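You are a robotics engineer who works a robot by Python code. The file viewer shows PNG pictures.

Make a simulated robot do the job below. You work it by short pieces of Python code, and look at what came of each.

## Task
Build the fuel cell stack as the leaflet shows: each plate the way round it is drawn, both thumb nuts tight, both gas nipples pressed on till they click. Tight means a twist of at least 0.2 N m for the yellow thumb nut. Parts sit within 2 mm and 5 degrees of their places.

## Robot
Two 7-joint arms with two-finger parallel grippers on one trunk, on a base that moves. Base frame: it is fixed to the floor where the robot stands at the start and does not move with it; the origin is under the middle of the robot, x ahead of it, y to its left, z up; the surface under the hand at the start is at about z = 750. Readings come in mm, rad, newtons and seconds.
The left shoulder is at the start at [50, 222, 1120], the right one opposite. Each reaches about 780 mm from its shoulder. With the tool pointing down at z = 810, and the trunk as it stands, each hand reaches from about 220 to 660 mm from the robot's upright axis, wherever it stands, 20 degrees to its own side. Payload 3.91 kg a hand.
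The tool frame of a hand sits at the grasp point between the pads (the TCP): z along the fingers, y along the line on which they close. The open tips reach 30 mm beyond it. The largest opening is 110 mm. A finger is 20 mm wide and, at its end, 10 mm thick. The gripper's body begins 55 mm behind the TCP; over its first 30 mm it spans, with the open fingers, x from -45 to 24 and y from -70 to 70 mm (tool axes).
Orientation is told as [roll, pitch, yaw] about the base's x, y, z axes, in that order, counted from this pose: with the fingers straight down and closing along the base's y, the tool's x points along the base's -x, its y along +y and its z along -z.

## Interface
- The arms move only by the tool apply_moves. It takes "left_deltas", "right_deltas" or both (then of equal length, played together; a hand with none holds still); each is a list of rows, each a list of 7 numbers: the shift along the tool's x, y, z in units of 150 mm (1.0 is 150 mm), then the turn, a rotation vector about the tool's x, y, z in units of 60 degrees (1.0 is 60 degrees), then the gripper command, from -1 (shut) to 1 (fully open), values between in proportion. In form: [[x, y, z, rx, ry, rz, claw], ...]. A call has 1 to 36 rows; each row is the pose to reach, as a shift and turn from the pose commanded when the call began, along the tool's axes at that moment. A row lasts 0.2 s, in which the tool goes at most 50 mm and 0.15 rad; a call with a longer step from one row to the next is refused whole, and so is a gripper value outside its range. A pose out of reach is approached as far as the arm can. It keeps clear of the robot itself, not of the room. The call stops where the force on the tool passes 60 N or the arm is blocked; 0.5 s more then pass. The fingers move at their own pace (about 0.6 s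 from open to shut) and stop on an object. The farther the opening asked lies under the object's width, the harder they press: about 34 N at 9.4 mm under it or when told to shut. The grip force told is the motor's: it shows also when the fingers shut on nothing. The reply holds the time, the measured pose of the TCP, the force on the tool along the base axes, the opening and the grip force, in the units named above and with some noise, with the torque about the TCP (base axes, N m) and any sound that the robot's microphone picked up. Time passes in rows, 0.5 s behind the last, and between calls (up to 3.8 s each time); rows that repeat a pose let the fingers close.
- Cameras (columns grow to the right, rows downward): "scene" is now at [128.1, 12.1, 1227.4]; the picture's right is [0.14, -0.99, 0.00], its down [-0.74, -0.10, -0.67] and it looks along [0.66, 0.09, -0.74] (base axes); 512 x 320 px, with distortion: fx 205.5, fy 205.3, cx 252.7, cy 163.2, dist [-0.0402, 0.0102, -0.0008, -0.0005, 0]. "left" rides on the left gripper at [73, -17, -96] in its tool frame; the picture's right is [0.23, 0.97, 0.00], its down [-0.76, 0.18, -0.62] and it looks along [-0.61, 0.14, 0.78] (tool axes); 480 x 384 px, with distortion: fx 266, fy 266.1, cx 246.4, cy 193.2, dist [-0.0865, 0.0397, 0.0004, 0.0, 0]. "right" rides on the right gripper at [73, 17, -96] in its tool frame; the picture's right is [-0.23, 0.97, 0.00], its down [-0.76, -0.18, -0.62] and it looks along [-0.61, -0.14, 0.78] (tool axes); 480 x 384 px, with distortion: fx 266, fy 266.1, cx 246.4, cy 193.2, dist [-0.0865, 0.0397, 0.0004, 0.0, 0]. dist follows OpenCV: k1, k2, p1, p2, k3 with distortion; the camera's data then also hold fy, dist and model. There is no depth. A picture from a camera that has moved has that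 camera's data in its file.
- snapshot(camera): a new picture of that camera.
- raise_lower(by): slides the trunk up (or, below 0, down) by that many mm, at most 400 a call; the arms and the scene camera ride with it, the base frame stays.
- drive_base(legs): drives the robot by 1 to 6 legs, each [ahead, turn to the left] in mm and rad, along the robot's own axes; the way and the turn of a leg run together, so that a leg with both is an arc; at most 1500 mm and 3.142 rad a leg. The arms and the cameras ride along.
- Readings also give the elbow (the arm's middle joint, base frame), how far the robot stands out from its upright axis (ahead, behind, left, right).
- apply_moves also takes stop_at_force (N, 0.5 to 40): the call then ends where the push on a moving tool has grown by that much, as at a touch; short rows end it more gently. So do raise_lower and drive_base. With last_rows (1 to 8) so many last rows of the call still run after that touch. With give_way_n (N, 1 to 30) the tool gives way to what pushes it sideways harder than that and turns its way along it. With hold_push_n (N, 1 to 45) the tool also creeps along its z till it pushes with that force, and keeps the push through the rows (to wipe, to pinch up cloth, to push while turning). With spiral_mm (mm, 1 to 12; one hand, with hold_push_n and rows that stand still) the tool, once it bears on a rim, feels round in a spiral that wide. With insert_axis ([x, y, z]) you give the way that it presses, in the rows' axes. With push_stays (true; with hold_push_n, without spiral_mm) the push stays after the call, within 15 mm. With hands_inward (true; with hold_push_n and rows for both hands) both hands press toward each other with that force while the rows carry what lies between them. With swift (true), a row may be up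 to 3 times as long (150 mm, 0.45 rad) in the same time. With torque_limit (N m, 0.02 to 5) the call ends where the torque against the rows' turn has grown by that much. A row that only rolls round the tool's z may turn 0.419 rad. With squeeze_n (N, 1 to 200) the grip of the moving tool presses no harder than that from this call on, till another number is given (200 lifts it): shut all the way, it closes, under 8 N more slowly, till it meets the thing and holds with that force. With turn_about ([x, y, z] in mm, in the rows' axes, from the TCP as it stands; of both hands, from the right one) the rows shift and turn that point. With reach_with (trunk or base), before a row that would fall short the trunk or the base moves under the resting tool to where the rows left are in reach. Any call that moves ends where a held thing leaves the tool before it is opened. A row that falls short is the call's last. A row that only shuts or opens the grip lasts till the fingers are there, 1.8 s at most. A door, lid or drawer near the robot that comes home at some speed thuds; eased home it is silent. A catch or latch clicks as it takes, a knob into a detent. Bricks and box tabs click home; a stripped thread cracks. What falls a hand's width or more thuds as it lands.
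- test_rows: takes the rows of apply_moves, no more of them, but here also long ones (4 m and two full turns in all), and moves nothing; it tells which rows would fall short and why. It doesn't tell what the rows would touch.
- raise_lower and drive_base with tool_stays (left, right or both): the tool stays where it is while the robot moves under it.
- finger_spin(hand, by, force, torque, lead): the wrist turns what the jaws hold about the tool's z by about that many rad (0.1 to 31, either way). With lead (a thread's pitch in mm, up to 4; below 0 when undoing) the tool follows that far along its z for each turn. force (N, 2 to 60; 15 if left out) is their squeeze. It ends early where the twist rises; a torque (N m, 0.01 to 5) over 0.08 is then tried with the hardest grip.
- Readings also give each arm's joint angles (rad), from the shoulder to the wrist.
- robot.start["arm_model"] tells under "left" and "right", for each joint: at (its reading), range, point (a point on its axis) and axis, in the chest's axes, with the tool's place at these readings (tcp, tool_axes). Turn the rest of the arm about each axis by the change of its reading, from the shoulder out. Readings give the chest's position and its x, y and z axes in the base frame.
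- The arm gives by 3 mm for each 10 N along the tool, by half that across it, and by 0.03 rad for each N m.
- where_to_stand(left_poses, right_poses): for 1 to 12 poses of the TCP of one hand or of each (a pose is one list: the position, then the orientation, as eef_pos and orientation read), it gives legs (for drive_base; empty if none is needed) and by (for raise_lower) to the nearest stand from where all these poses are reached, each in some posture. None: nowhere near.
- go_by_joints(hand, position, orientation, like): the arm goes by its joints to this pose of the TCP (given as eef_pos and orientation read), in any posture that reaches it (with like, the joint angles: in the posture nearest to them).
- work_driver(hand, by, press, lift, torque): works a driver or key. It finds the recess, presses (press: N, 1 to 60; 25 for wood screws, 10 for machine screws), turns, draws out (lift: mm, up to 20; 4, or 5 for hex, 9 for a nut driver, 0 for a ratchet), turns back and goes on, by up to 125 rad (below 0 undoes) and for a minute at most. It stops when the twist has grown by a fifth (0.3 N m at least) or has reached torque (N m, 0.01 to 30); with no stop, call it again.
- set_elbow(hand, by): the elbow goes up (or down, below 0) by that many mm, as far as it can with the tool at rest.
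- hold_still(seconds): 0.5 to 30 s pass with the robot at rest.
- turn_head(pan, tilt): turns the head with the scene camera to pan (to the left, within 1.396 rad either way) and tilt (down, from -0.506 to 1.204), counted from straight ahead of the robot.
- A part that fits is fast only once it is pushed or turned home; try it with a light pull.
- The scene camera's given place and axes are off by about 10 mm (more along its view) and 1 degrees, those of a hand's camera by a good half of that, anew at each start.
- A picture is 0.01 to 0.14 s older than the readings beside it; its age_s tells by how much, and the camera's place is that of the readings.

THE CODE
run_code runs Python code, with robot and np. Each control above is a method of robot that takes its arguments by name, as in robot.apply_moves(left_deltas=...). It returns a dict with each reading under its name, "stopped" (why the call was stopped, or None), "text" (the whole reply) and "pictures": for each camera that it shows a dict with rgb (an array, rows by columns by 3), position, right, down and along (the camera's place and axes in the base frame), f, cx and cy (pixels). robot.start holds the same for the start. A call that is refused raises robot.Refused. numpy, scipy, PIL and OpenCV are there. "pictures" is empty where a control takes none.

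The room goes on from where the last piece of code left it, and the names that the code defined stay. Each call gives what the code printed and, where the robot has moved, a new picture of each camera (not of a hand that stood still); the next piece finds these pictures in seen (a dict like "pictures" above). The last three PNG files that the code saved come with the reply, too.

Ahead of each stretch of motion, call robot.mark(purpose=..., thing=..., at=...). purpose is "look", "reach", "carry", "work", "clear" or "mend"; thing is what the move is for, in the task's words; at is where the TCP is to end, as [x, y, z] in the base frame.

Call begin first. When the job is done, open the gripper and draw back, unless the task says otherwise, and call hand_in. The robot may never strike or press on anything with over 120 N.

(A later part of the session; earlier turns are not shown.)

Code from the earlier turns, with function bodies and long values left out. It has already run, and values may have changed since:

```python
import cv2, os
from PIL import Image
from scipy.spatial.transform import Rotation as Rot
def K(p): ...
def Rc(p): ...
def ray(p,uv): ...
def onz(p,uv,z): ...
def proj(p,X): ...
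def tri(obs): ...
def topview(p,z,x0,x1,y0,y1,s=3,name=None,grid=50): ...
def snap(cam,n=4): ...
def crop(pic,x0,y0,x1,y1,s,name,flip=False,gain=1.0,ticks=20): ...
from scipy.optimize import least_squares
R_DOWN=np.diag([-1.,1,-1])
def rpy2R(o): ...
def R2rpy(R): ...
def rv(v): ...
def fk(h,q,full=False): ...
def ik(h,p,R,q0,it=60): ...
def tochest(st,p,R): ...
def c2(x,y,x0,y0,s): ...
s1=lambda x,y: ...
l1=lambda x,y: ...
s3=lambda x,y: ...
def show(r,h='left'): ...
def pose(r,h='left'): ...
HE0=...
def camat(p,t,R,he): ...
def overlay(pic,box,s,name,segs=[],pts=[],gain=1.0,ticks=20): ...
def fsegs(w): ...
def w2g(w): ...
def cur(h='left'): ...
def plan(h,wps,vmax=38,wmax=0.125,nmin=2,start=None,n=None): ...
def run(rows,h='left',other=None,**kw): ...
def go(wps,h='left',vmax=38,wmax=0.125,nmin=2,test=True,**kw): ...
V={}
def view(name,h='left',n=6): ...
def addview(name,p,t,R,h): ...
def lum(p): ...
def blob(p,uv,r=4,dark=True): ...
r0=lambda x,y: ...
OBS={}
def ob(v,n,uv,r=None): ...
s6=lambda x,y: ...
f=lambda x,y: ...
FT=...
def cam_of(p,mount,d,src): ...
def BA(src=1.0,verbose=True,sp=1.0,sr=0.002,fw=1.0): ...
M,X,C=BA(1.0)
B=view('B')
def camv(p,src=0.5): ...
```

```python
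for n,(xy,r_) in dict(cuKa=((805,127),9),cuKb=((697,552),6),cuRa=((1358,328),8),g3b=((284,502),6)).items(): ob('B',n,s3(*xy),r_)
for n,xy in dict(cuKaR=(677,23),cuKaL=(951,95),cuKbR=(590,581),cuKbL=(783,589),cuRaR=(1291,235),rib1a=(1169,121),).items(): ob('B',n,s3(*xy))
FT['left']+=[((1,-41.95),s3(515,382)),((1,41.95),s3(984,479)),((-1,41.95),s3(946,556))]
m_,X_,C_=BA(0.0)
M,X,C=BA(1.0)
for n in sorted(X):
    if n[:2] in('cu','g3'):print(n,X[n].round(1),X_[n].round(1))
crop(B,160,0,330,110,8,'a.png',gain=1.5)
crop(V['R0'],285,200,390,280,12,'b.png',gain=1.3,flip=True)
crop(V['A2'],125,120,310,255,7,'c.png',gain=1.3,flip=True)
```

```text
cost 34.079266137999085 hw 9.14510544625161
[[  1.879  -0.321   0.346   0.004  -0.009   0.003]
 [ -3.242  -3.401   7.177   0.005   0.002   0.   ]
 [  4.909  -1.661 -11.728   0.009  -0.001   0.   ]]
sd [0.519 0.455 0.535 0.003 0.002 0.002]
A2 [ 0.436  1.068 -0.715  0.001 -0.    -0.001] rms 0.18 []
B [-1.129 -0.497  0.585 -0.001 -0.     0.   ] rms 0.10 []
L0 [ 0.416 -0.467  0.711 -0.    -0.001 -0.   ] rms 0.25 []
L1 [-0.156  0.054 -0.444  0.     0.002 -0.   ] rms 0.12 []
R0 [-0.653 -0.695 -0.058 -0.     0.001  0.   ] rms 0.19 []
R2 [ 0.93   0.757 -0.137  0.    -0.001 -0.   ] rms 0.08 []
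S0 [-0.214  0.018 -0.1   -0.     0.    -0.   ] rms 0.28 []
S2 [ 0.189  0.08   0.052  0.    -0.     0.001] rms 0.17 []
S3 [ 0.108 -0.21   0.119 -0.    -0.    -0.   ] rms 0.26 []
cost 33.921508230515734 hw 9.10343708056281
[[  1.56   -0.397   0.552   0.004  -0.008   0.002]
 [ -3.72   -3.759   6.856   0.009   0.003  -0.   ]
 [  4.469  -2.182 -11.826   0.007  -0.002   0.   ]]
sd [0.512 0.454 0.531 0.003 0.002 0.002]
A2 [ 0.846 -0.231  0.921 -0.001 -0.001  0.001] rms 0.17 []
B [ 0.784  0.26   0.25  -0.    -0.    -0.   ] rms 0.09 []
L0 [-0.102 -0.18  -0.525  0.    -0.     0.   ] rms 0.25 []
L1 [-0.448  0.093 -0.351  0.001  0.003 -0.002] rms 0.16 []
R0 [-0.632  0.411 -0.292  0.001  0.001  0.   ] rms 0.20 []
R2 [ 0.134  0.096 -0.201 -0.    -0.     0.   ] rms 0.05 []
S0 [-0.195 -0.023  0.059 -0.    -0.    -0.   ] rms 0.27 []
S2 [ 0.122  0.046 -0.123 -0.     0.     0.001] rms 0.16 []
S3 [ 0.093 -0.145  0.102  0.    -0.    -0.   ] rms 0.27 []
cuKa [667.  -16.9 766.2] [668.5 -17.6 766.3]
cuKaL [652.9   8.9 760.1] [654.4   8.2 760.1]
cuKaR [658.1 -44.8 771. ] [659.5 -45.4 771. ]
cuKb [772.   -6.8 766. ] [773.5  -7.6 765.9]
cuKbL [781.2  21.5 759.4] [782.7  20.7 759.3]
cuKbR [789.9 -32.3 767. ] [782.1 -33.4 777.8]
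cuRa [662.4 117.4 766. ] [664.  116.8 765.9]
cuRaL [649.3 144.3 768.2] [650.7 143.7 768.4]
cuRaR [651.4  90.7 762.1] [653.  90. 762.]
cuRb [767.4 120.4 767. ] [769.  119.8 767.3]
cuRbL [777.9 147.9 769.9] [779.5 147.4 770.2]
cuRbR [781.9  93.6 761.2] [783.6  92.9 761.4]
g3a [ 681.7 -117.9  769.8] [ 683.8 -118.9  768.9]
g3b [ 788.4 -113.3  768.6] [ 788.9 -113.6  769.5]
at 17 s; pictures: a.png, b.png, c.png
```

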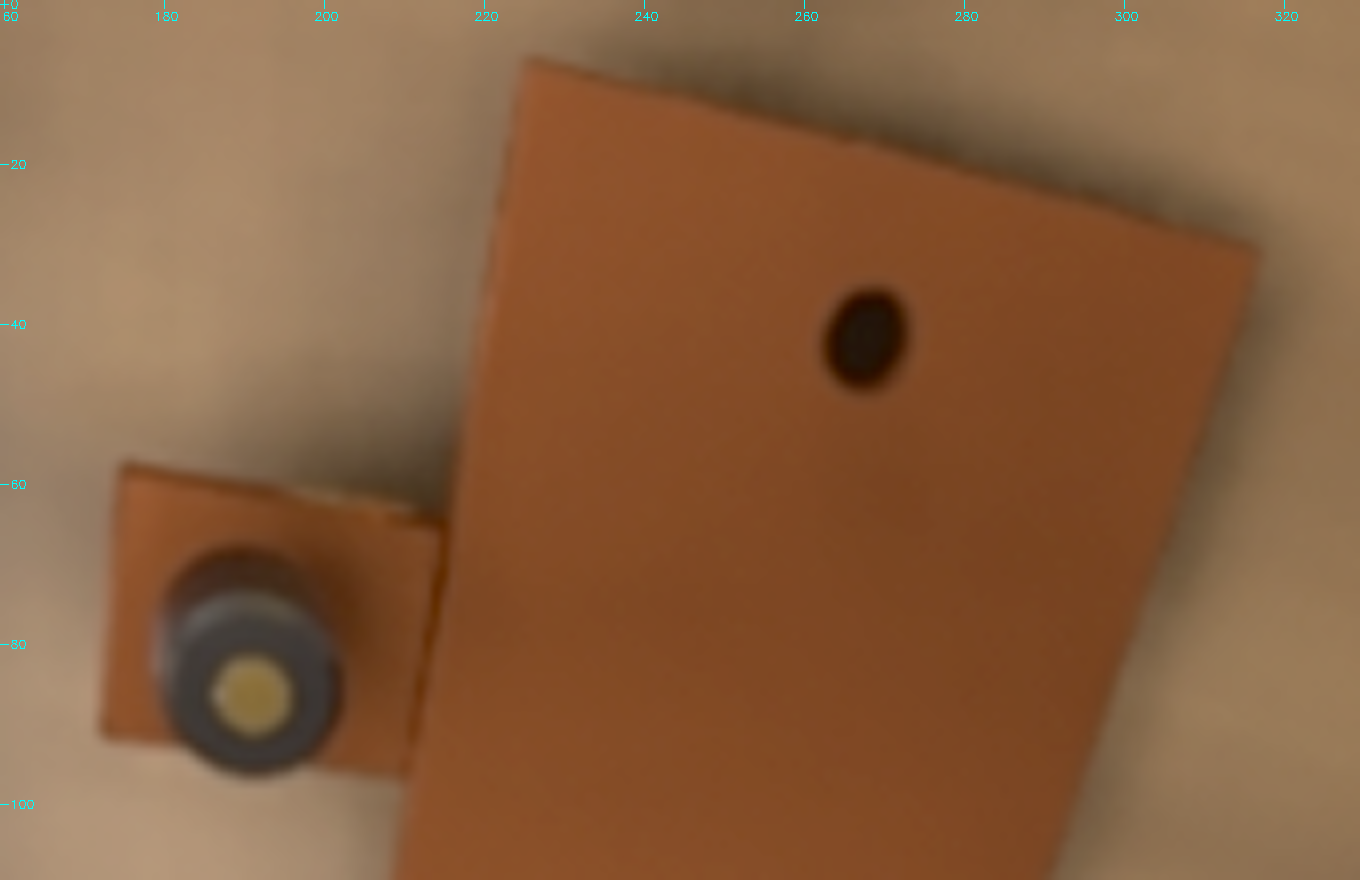

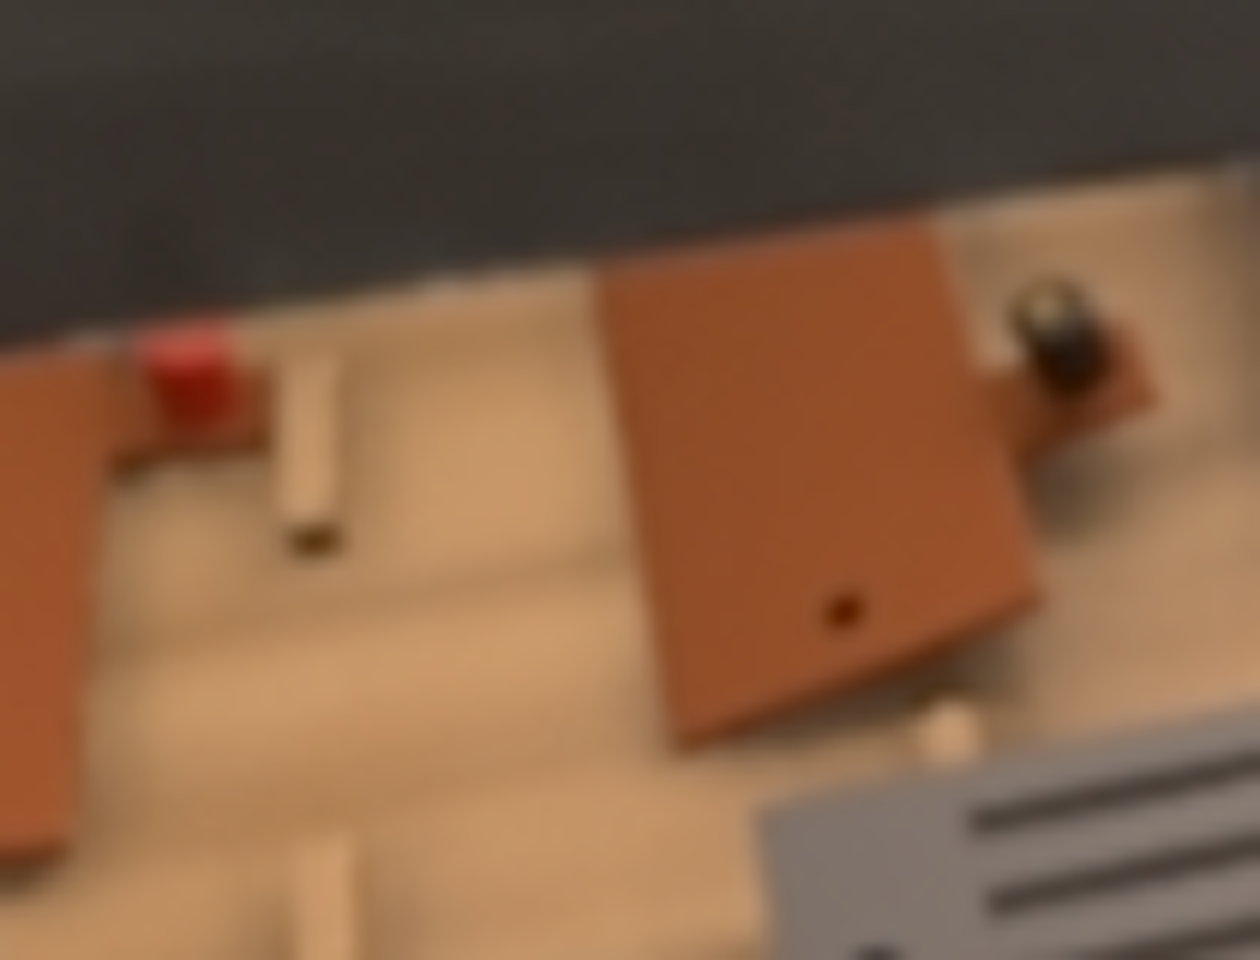

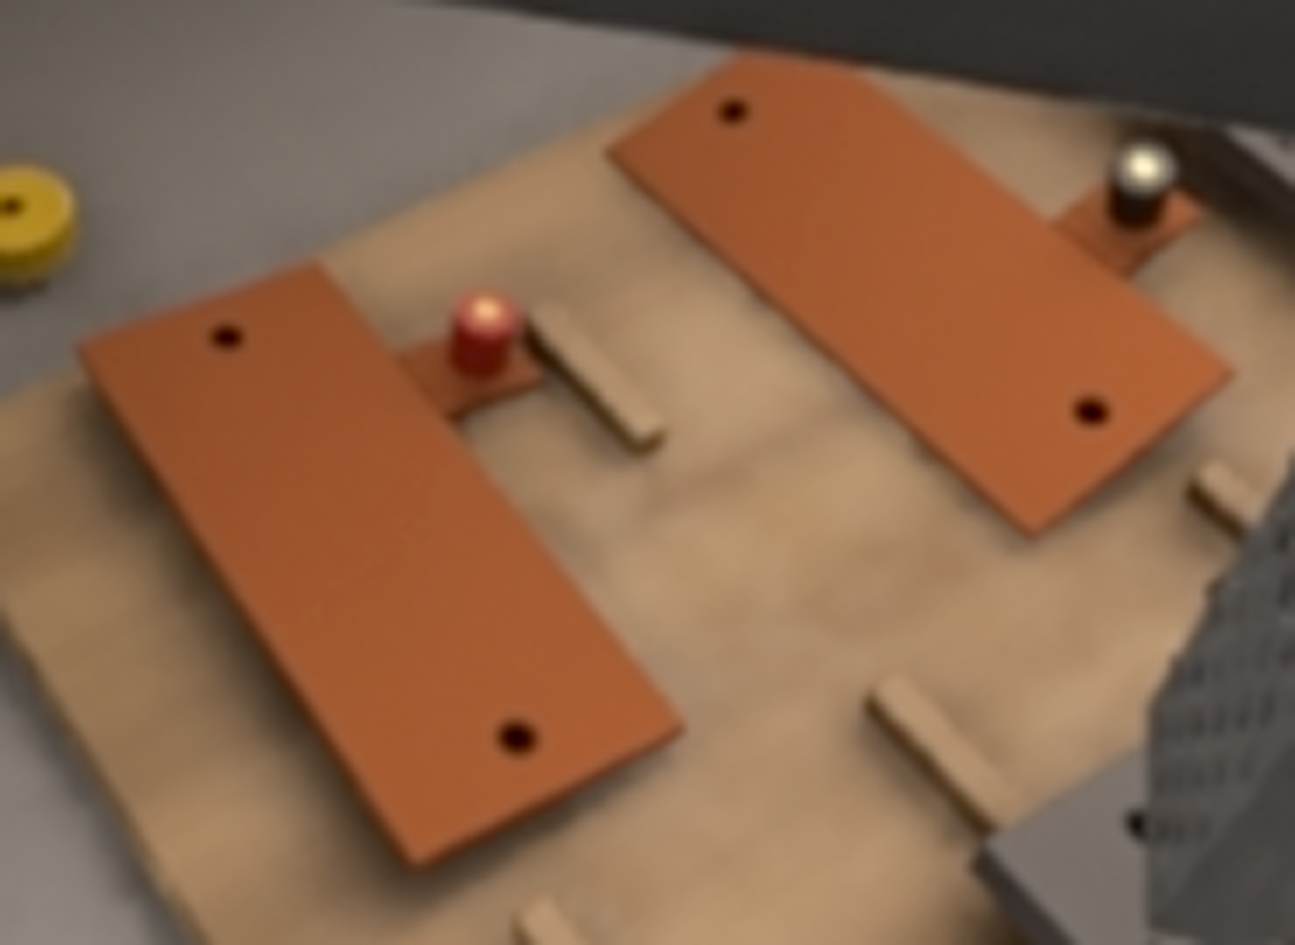

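```python
from scipy.ndimage import map_coordinates
OBS.pop(('B','cuKbR'))
M,X,C=BA(0.5,False,sp=0.8)
def toolcam(p,h='left'):
    m=M[0 if h=='left' else 1];return camat(p,np.zeros(3),np.eye(3),(HE0[h][0]+m[:3],HE0[h][1]@rv(m[3:])))
def best(p): return (p['t']+p['tk'])/2, rv(Rot.from_matrix(p['Rk']@p['R'].T).as_rotvec()*.5)@p['R']
def handmask(p):
    q=toolcam(p);m=np.zeros(p['rgb'].shape[:2],np.uint8);w=p['w']/2
    for sy in (1,-1):
        P=[[x,sy*(w+a),z] for z,hw,th in((31,10,10),(10,12,16),(-50,14,20)) for x in(hw,-hw) for a in(-0.5,th)]
        cv2.fillConvexPoly(m,cv2.convexHull(proj(q,P).astype(np.int32)),1)
    cv2.fillPoly(m,[np.array([[0,205],[60,205],[60,221],[479,277],[479,383],[0,383]])],1)
    return cv2.dilate(m,np.ones((7,7),np.uint8))>0
def edge_search(img,uv,nrm,rng,sign=None):
    ts=np.arange(-rng-1,rng+1.01,0.25)
    P=uv[:,None,:]+ts[None,:,None]*nrm[:,None,:]
    S=np.stack([map_coordinates(img[...,c],[P[...,1],P[...,0]],order=1,mode='nearest') for c in range(3)],-1)
    D=(S[:,6:]-S[:,:-6]);g=np.linalg.norm(D,axis=-1) if sign is None else np.clip(sign*D.sum(-1),0,None);tt=ts[3:-3]
    gw=g*np.exp(-0.5*(tt/(rng*1.0))**2)
    k=np.clip(gw.argmax(1),3,len(tt)-4);o=[]
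    for i,kk in enumerate(k):
        a=max(kk-6,0);b=min(kk+7,len(tt));w=np.clip(g[i,a:b]-0.5*g[i,a:b].max(),0,None)+1e-9;o.append((w*tt[a:b]).sum()/w.sum())
    return np.array(o),g.max(1)
PW=56.;PL=130.;HR=3.3
def plate_pts(W,L,HR):
    P=[];Tn=[];kind=[]
    for s in (1,-1):
        for x in np.linspace(-L/2+3,L/2-3,40):P.append([x,s*W/2,0]);Tn.append([1,0,0]);kind.append(0)
        for y in np.linspace(-W/2+3,W/2-3,20):P.append([s*L/2,y,0]);Tn.append([0,1,0]);kind.append(1)
        for a in np.arange(16)*np.pi/8:P.append([s*53+HR*np.cos(a),HR*np.sin(a),0]);Tn.append([-np.sin(a),np.cos(a),0]);kind.append(2)
    return np.array(P),np.array(Tn),np.array(kind)
def fitplate(q,c,R,mask=None,free=False,rngs=(8,5,3,2,2),verbose=True,excl=None):
    img=cv2.GaussianBlur(q['rgb'].astype(np.float32),(0,0),0.5);c=np.array(c,float);dims=np.array([PW,PL,HR])
    for rng in rngs:
        P,Tn,kind=plate_pts(*dims)
        uv=proj(q,c+P@R.T);d=proj(q,c+(P+.1*Tn)@R.T)-uv;d/=np.linalg.norm(d,axis=1)[:,None];nr=np.c_[-d[:,1],d[:,0]]
        ok=(uv[:,0]>3)&(uv[:,0]<img.shape[1]-4)&(uv[:,1]>3)&(uv[:,1]<img.shape[0]-4)
        if rng>3.5: ok&=kind<2
        if excl is not None: ok&=~excl(P)
        if mask is not None: ok[ok]&=~mask[uv[ok,1].round().astype(int),uv[ok,0].round().astype(int)]
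        o,g=edge_search(img,uv[ok],nr[ok],rng);tg=uv[ok]+o[:,None]*nr[ok];wt=np.clip(g/15,0,1)*np.where(kind[ok]==2,1.5,1)
        def res(x):
            Pp=plate_pts(*(dims+x[6:9]))[0][ok]
            return np.r_[wt*((proj(q,c+x[:3]+Pp@(rv(x[3:6])@R).T)-tg)*nr[ok]).sum(1),(dims+x[6:9]-[PW,PL,HR])*([.01,.01,.01] if free and rng<3.5 else [20,20,.5])]
        s=least_squares(res,np.zeros(9),loss='cauchy' if rng<4 else 'soft_l1',f_scale=0.3 if rng<4 else 0.7,x_scale=[1,1,1,.02,.02,.02,1,1,1])
        c=c+s.x[:3];R=rv(s.x[3:6])@R;dims=dims+s.x[6:9]
    if verbose:print('  fit n',ok.sum(),'med res %.2f'%np.median(np.abs(s.fun[:-3])),'inl %.2f'%(np.abs(s.fun[:-3])<.5).mean(),'dims',dims)
    return c,R
def psegs(c,R):
    o=[[c+R@[sx*PL/2,sy*PW/2,0] for sx,sy in((1,1),(1,-1),(-1,-1),(-1,1),(1,1))]]
    for s in (1,-1):o.append([c+R@[s*53+HR*np.cos(a),HR*np.sin(a),0] for a in np.linspace(0,2*np.pi,13)])
    return o
def initplate(n,roll=0):
    a,b=X[n+'a'],X[n+'b'];d=b-a
    return (a+b)/2,Rot.from_euler('xyz',[roll,0,np.arctan2(d[1],d[0])]).as_matrix()
eul=lambda R:Rot.from_matrix(R).as_euler('xyz')
qB=camv(B);mk=handmask(B);sg=[];PP={}
for n,ro in (('cuK',-0.2),('g3',0.2)):
    c,R=fitplate(qB,*initplate(n,ro),mk,free=True,rngs=(4,3,2,2));print(n,c,eul(R));sg+=psegs(c,R);PP[n]=(c,R)
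overlay(qB,(0,0,480,290),3,'a.png',sg,gain=1.2)
qA=camv(V['A2']);sg=[]
for n,ro in (('cuK',-0.2),('cuR',0.12),('m1',0.2)):
    c,R=fitplate(qA,*initplate(n,ro),handmask(V['A2']),free=True,rngs=(3,2,2));print(n,c,eul(R));sg+=psegs(c,R)
print('board corner',tri([(C['B'],s3(1229,703)),(C['A2'],s3(970,573)),(C['S2'],s3(441,501))]))
print('board corner',tri([(C['L0'],c2(772,119,0,20,7)),(C['R0'],r0(73,942)),(C['S2'],s3(403,850))]))
print('rib',tri([(C['B'],s3(1036,409)),(C['A2'],s3(654,576)),(C['R0'],r0(463,257))]))
c,R=PP['cuK']
for xy in [(526,175),(517,276),(634,291),(645,197)]:
    d=ray(qB,s3(*xy))[0];o=qB['position'];P=o+d*((c-o)@R[:,2])/(d@R[:,2]);print('tab',R.T@(P-c))
```

```text
cost 31.27296109603411 hw 9.127156593202294
[[  1.692  -0.272   0.336   0.004  -0.009   0.002]
 [ -3.478  -3.573   6.957   0.007   0.002  -0.   ]
 [  4.696  -1.755 -11.788   0.008  -0.001   0.   ]]
  fit n 152 med res 0.12 inl 0.89 dims [ 56.007 129.765   3.21 ]
cuK [720.746 -11.913 764.961] [-0.202  0.008  0.097]
  fit n 71 med res 0.06 inl 1.00 dims [ 56.802 129.749   3.501]
g3 [ 735.321 -115.3    769.578] [ 0.237 -0.005  0.049]
  fit n 108 med res 0.17 inl 0.74 dims [ 68.55  130.178   3.13 ]
cuK [726.681 -23.038 751.94 ] [-0.024 -0.044  0.139]
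  fit n 152 med res 0.06 inl 0.96 dims [ 55.647 129.793   3.073]
cuR [716.245 117.631 764.104] [ 0.114 -0.003  0.027]
  fit n 94 med res 0.06 inl 0.97 dims [ 57.154 128.897   2.798]
m1 [515.894 108.428 778.287] [ 0.279 -0.019  0.085]
board corner (array([781.7  , 184.895, 757.149]), [array([ 0.3, -0. ]), array([ 0.2, -0.3]), array([ 0.2, -0.2])])
board corner (array([446.829, 164.761, 753.623]), [array([-0.1, -0.3]), array([-0.9,  0.8]), array([-0.5,  0.2])])
rib (array([707.884,  60.033, 761.575]), [array([0.2, 1.2]), array([-0.3, -0.3]), array([-0.2, -0.2])])
tab [-35.007 -51.113   0.   ]
tab [-15.389 -51.469   0.   ]
tab [-15.705 -27.585  -0.   ]
tab [-34.782 -28.319  -0.   ]
at 17 s; pictures: a.png
```

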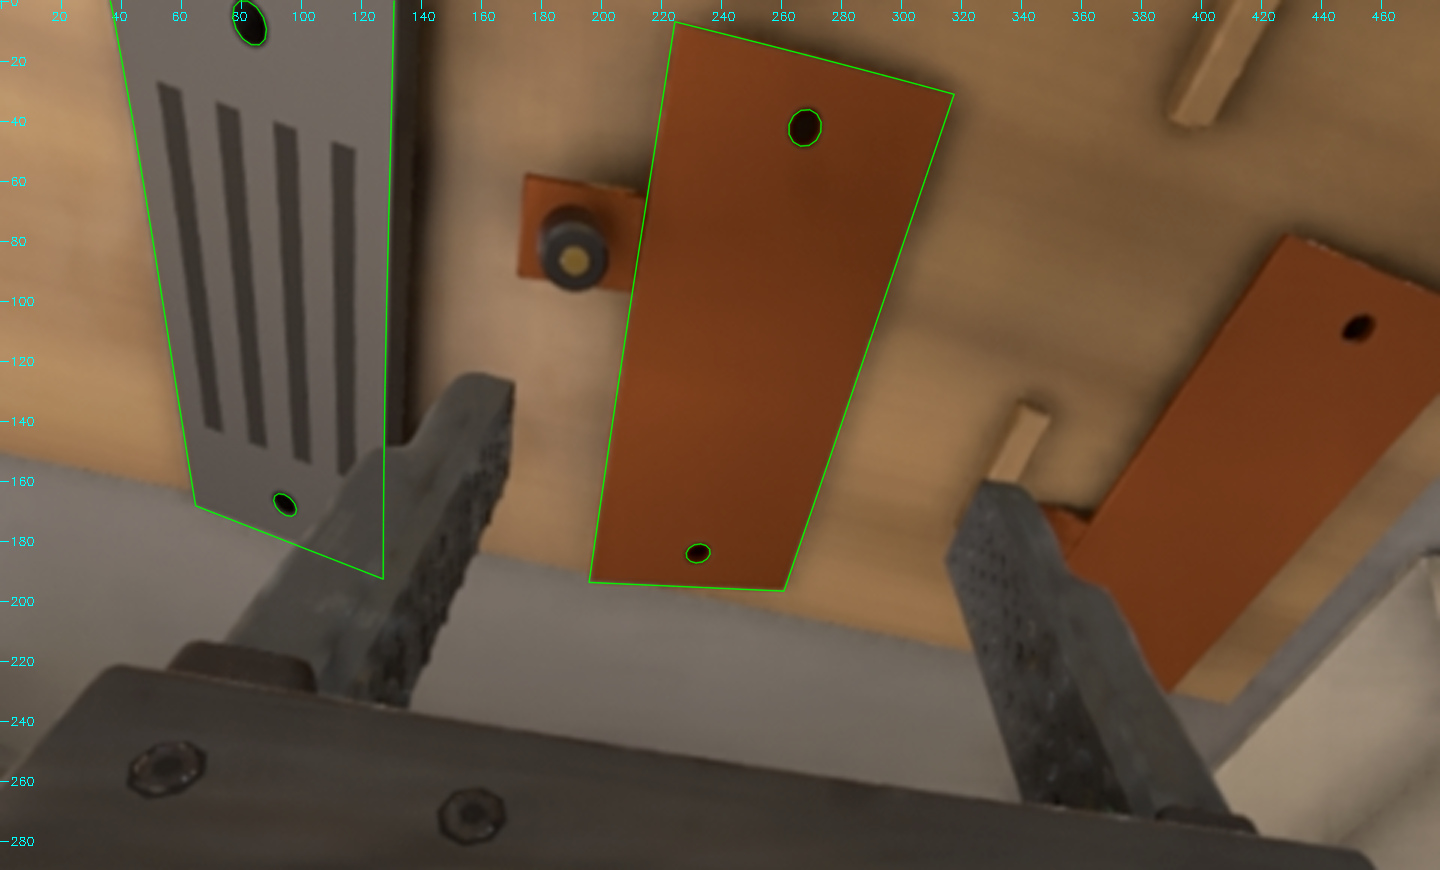

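```python
HR=3.2
def inhand(p,c,R,name='a.png',rngs=(6,4,3,2,2),world=True,excl=None):
    """fit plate; returns pose in tool frame"""
    t,Rt=best(p)
    if world: c=Rt.T@(c-t);R=Rt.T@R
    q=toolcam(p);c,R=fitplate(q,c,R,handmask(p),rngs=rngs,excl=excl)
    print('  in tool: c',c,'rel angles',eul(R_DOWN@R),'| world',t+Rt@c,eul(Rt@R))
    if name: overlay(q,(100,0,400,290),3,name,psegs(c,R),gain=1.4)
    return c,R
c,Rp=PP['cuK']
Rg=rpy2R([-0.165,0,0.097])
tg=c+Rp@[2,0,-2]-Rg[:,2]*(23.8+5)
print(tg)
robot.mark(purpose='reach',thing='copper plate with the black terminal',at=list(map(float,tg)))
r=go([(tg-Rg[:,2]*20,Rg,w2g(63)),(tg,Rg)],vmax=14,wmax=0.07)
B2=view('B2');ci,Ri=inhand(B2,c,Rp)
```

```text
[722.301  -7.413 791.394]
stopped: None | t 18.1
  eef_pos [721.1, -6.2, 795.0] | orientation [-0.163, -0.003, 0.095] | ft_force [-1.8, -0.5, 5.1] | torque [0.15, 0.1, 0.01] | width 62.8 | gripper_force 0.0 | joint angles [1.065, 0.705, -1.255, 1.489, 1.262, -1.363, 1.143] | chest position [184.0, -31.1, 1116.5]
   left joints allow a turn about the tool's z of : [4.189, -1.92]
   stops so far : 1
B2 cam-derived minus reading [-0.277 -0.775 -0.243] [-0.005 -0.001 -0.001]
  fit n 152 med res 0.17 inl 0.88 dims [ 55.998 129.998   3.401]
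  in tool: c [ 0.778 -0.502 31.029] rel angles [-0.044  0.     0.003] | world [720.807 -12.232 764.354] [-0.21  -0.002  0.098]
at 18 s; pictures: scene, left, a.png
```

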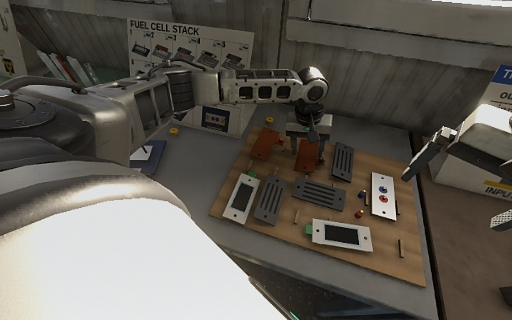

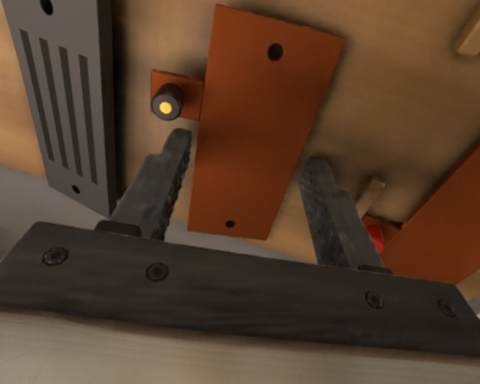

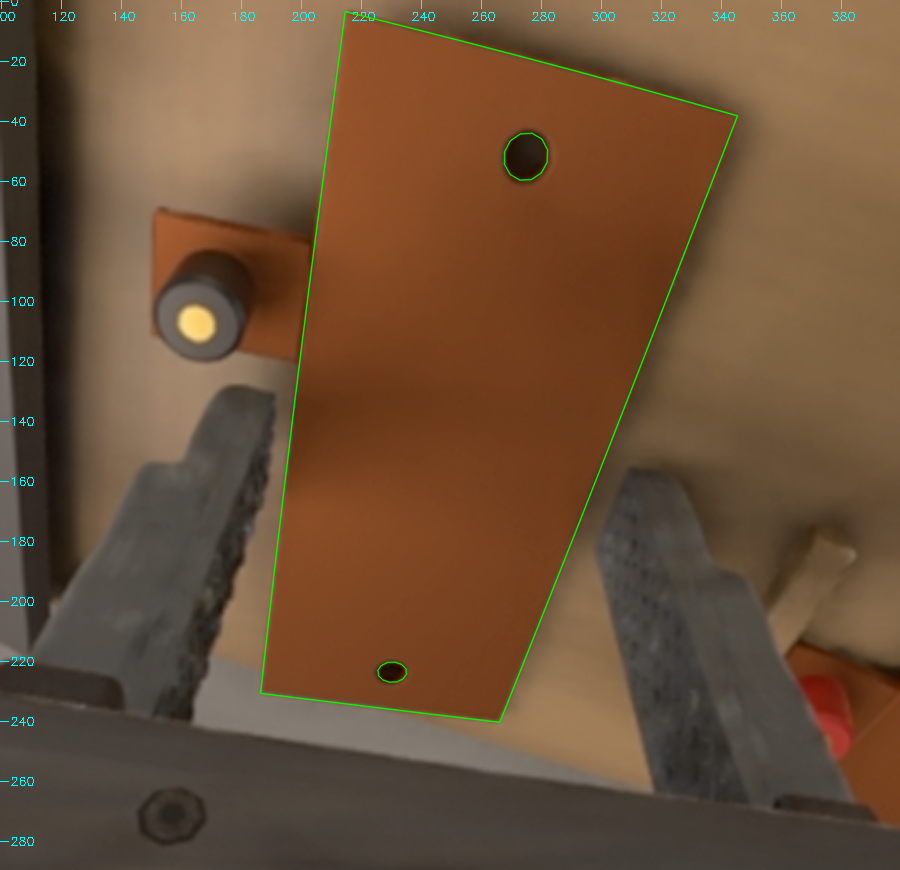

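```python
B2=view('B2',n=16)
def fsegs(w,hw=9.1,z=30):
    o=[]
    for sy in (1,-1):
        a=sy*w/2;b=sy*(w/2+10)
        o+=[[[hw,a,z-3],[hw,a,z],[-hw,a,z],[-hw,a,z-3]],[[hw,a,z],[hw,b,z],[hw,b,z-3]]]
    return o
a=overlay(toolcam(B2),(150,110,220,190),10,None,fsegs(62.8),gain=1.8,ticks=10)
b=overlay(toolcam(B2),(275,135,345,215),10,None,fsegs(62.8),gain=1.8,ticks=10)
Image.fromarray(np.hstack([a,b])).save('a.png')
a=crop(B2,150,110,220,190,10,None,gain=1.8,ticks=10);b=crop(B2,275,135,345,215,10,None,gain=1.8,ticks=10)
Image.fromarray(np.hstack([a,b])).save('b.png')
S4=snap('scene',8);S4['h']='scene'
t,R=best(B2)
overlay(camv(S4),(280,115,350,185),12,'c.png',[[t+R@np.array(x) for x in s] for s in fsegs(62.8)],gain=1.6,ticks=10)
```

```text
B2 cam-derived minus reading [-0.277 -0.775 -0.243] [-0.005 -0.001 -0.001]
at 18 s; pictures: a.png, b.png, c.png
```

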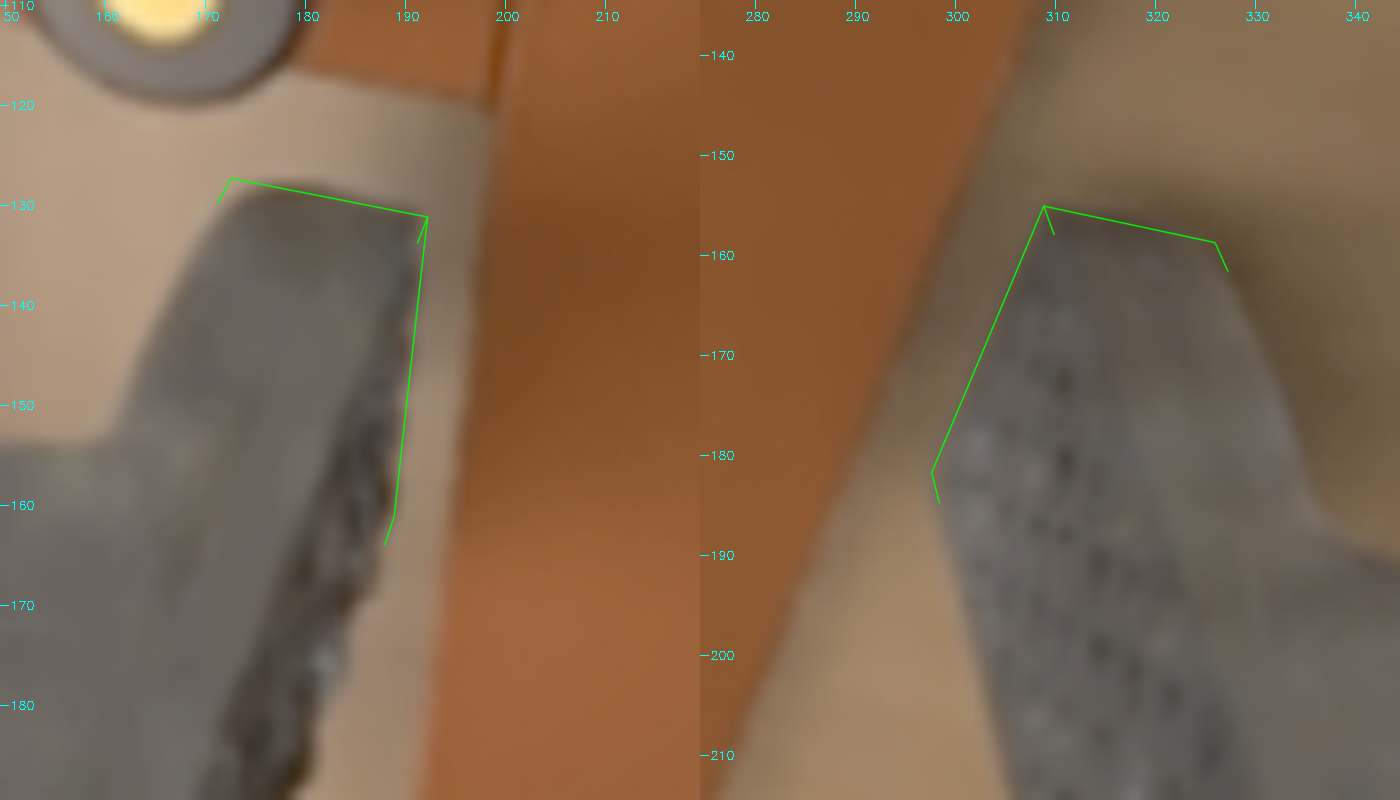

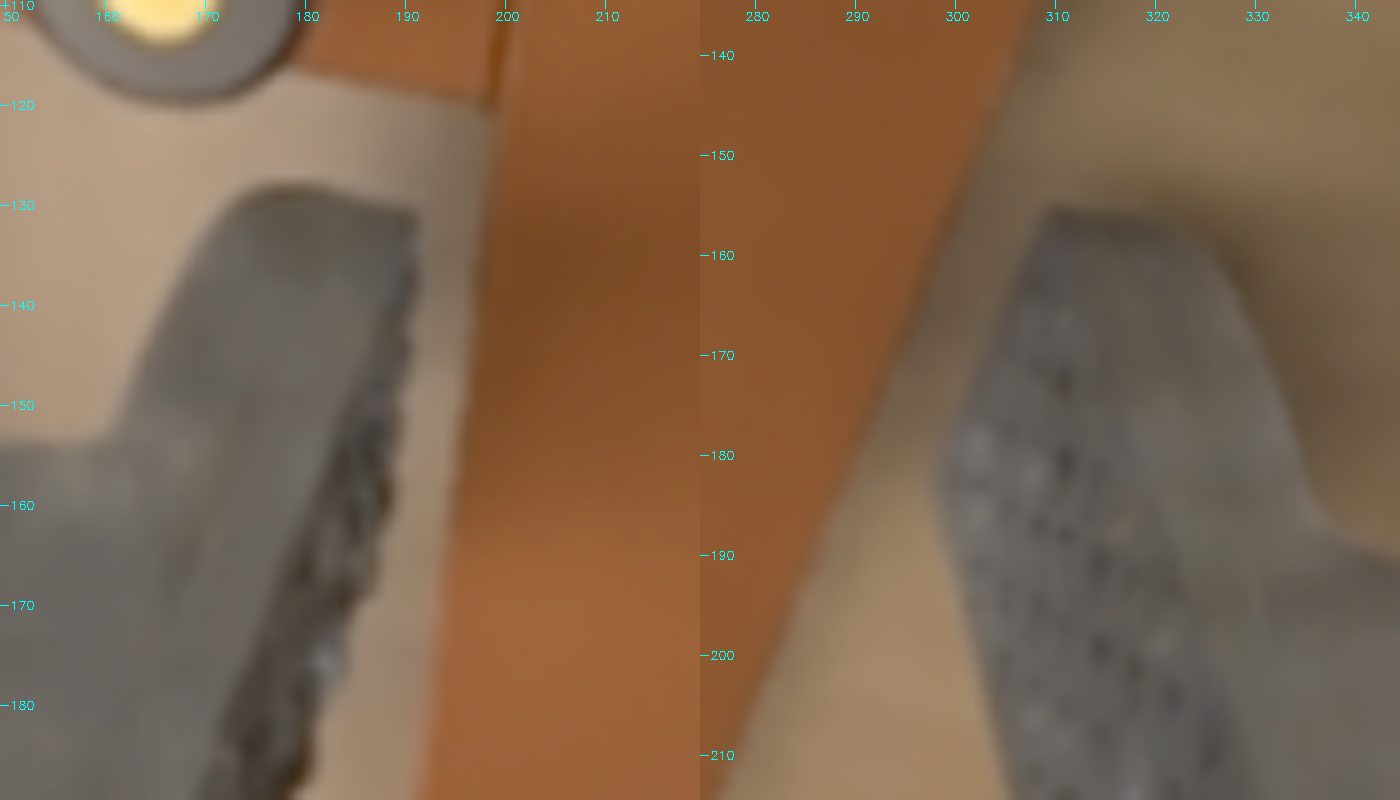

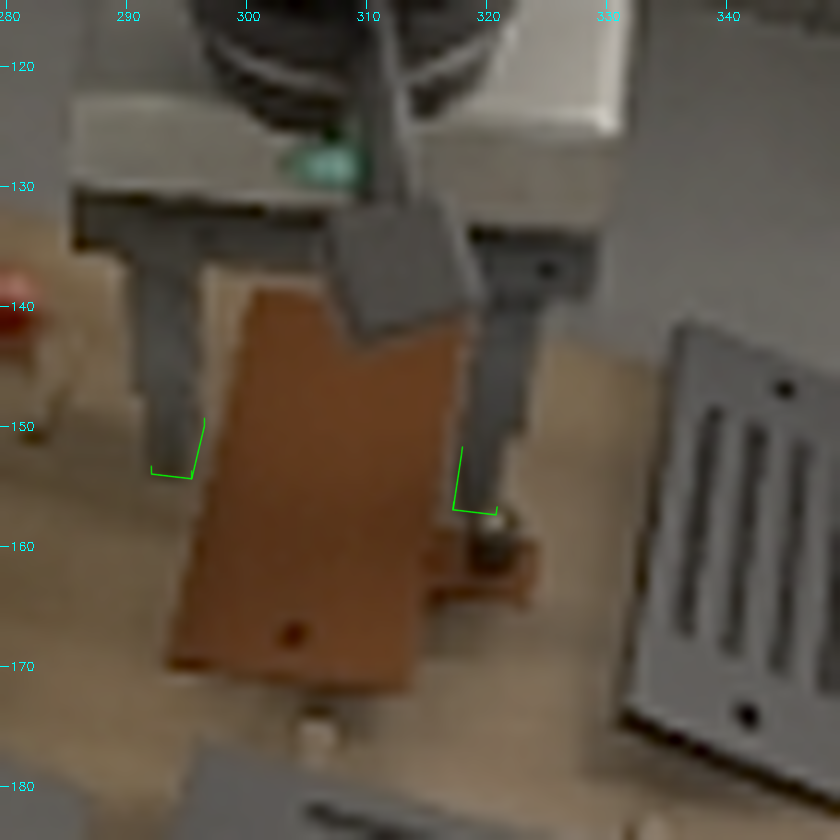

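```python
topview(C['R0'],762,440,790,-320,180,2.8,'a.png',grid=20)
topview(C['A2'],762,440,800,-130,200,3.5,'b.png',grid=20)
topview(C['B'],762,600,810,-160,160,4.5,'c.png',grid=20)
```

```text
at 18 s; pictures: a.png, b.png, c.png
```

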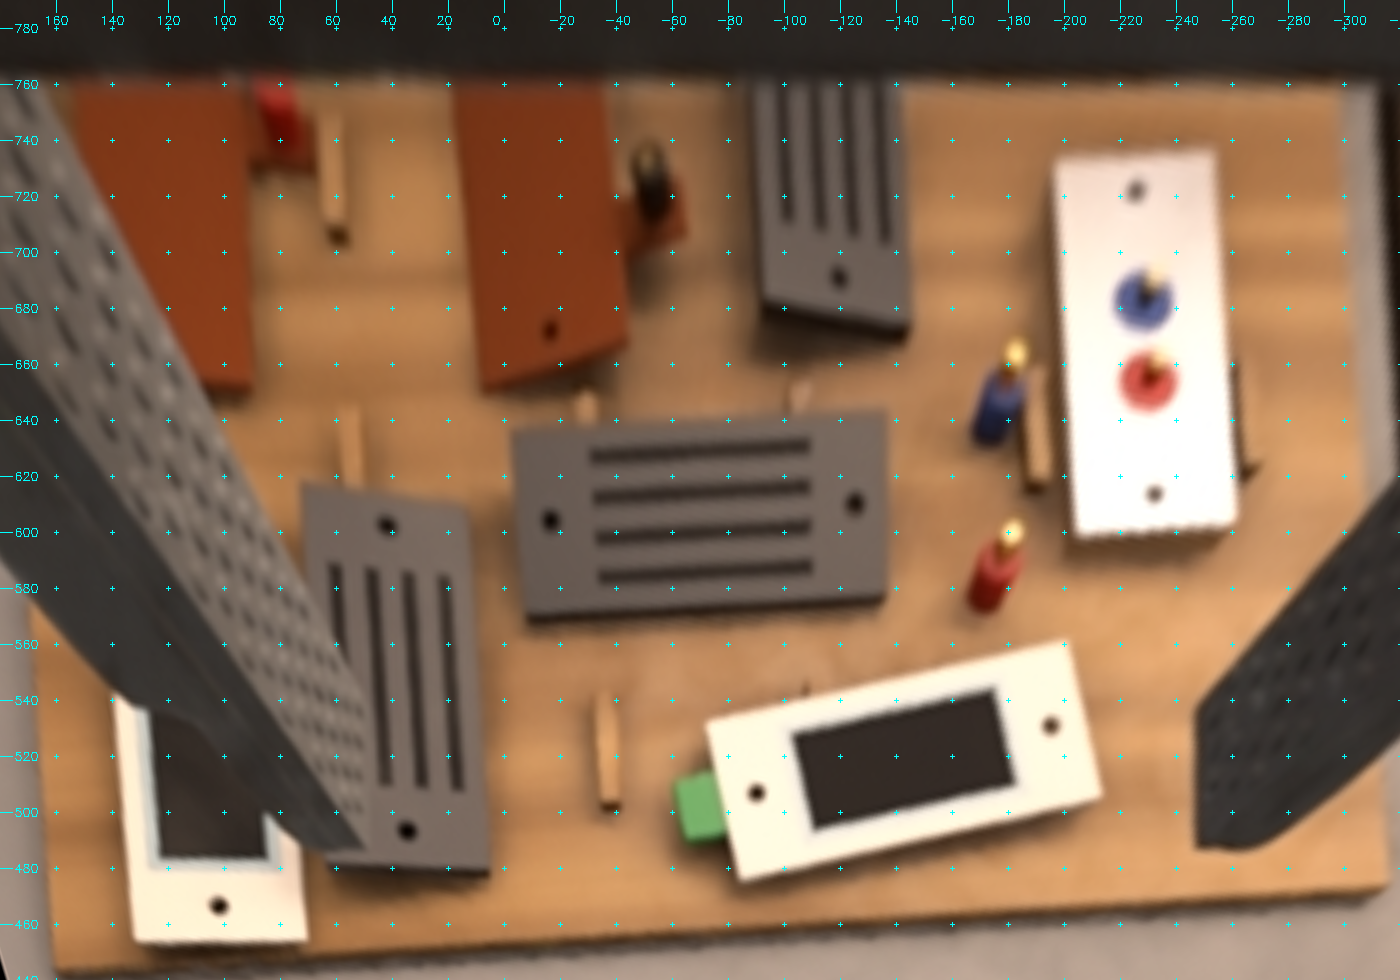

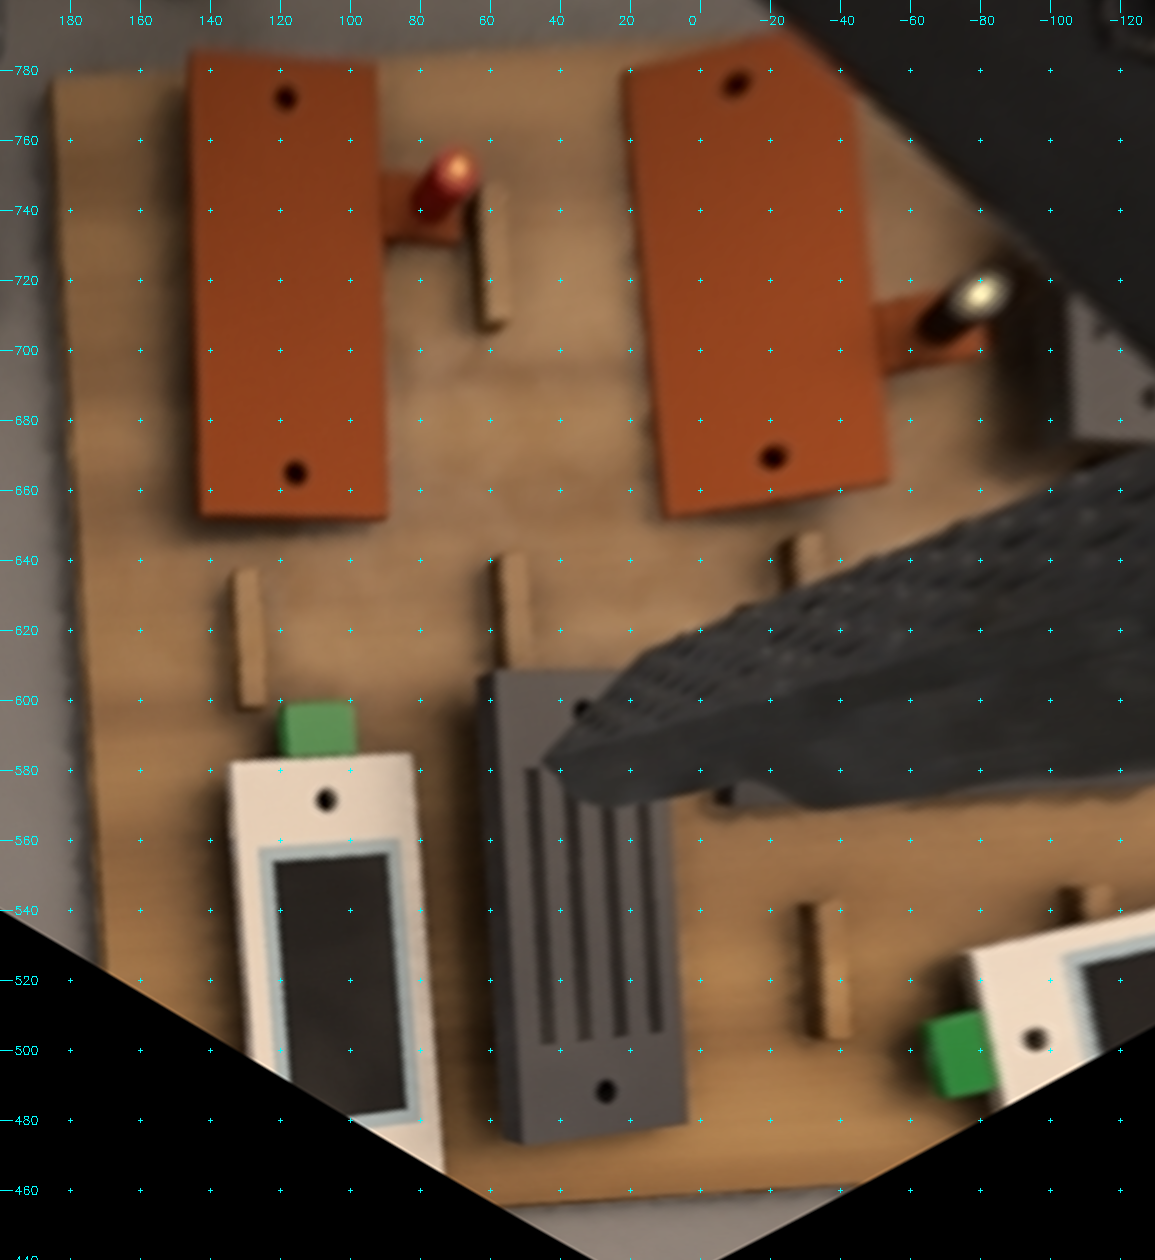

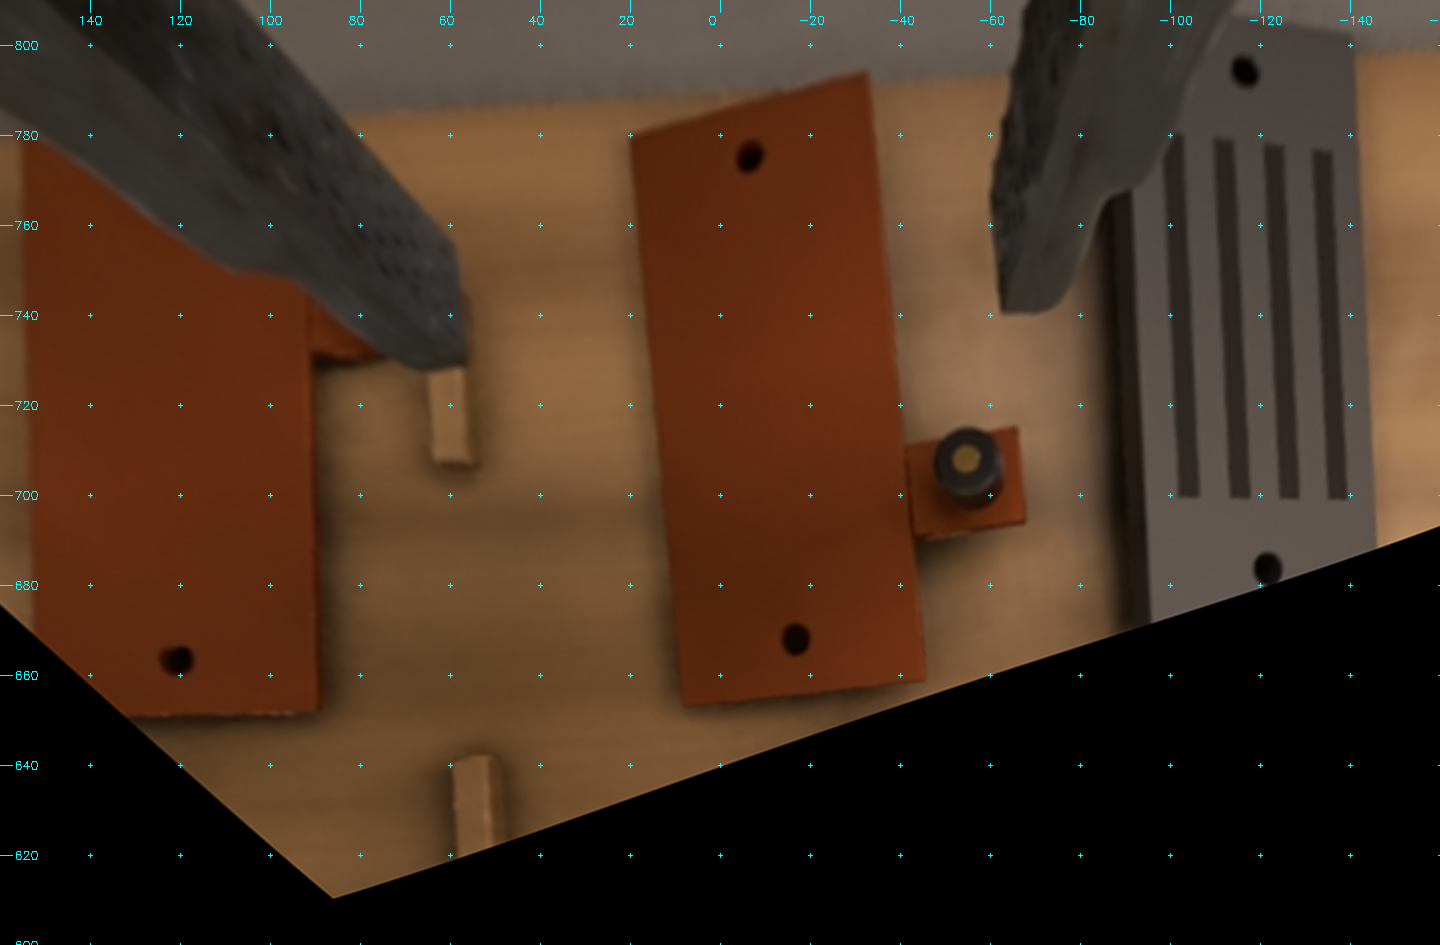

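```python
t,R=cur();ey=np.array([-np.sin(.097),np.cos(.097),0]);ez=np.array([0,0,1.])
R1=rpy2R([0.003,0,0.096])
robot.mark(purpose='reach',thing='copper plate with the black terminal',at=list(map(float,t-13.2*ey-4*ez)))
r=go([(t-6.5*ey-3.8*ez,R1),(t-16.4*ey-4*ez,R1),(t-13.4*ey-3.6*ez,R1)],vmax=3,wmax=0.06)
B3=view('B3');ci,Ri=inhand(B3,c-7*ey+1*ez,rv([0,0,.097]),rngs=(10,8,5,3,2,2))
```

```text
stopped: None | t 20.2
  eef_pos [722.9, -20.7, 788.4] | orientation [-0.006, 0.003, 0.097] | ft_force [-0.3, -0.7, 0.2] | torque [0.01, -0.02, 0.01] | width 63.0 | gripper_force 0.1 | joint angles [1.127, 0.574, -1.335, 1.37, 1.216, -1.48, 1.189] | chest position [185.2, -29.9, 1117.8]
   left joints allow a turn about the tool's z of : [4.189, -1.92]
   stops so far : 1
B3 cam-derived minus reading [-1.392  0.161  0.823] [-0.001 -0.001  0.   ]
  fit n 119 med res 0.16 inl 0.87 dims [ 55.998 129.998   3.332]
  in tool: c [ 0.626  2.419 22.648] rel angles [ 0.024 -0.014 -0.002] | world [721.302 -18.427 766.15 ] [ 0.018 -0.012  0.095]
at 20 s; pictures: scene, left, a.png
```

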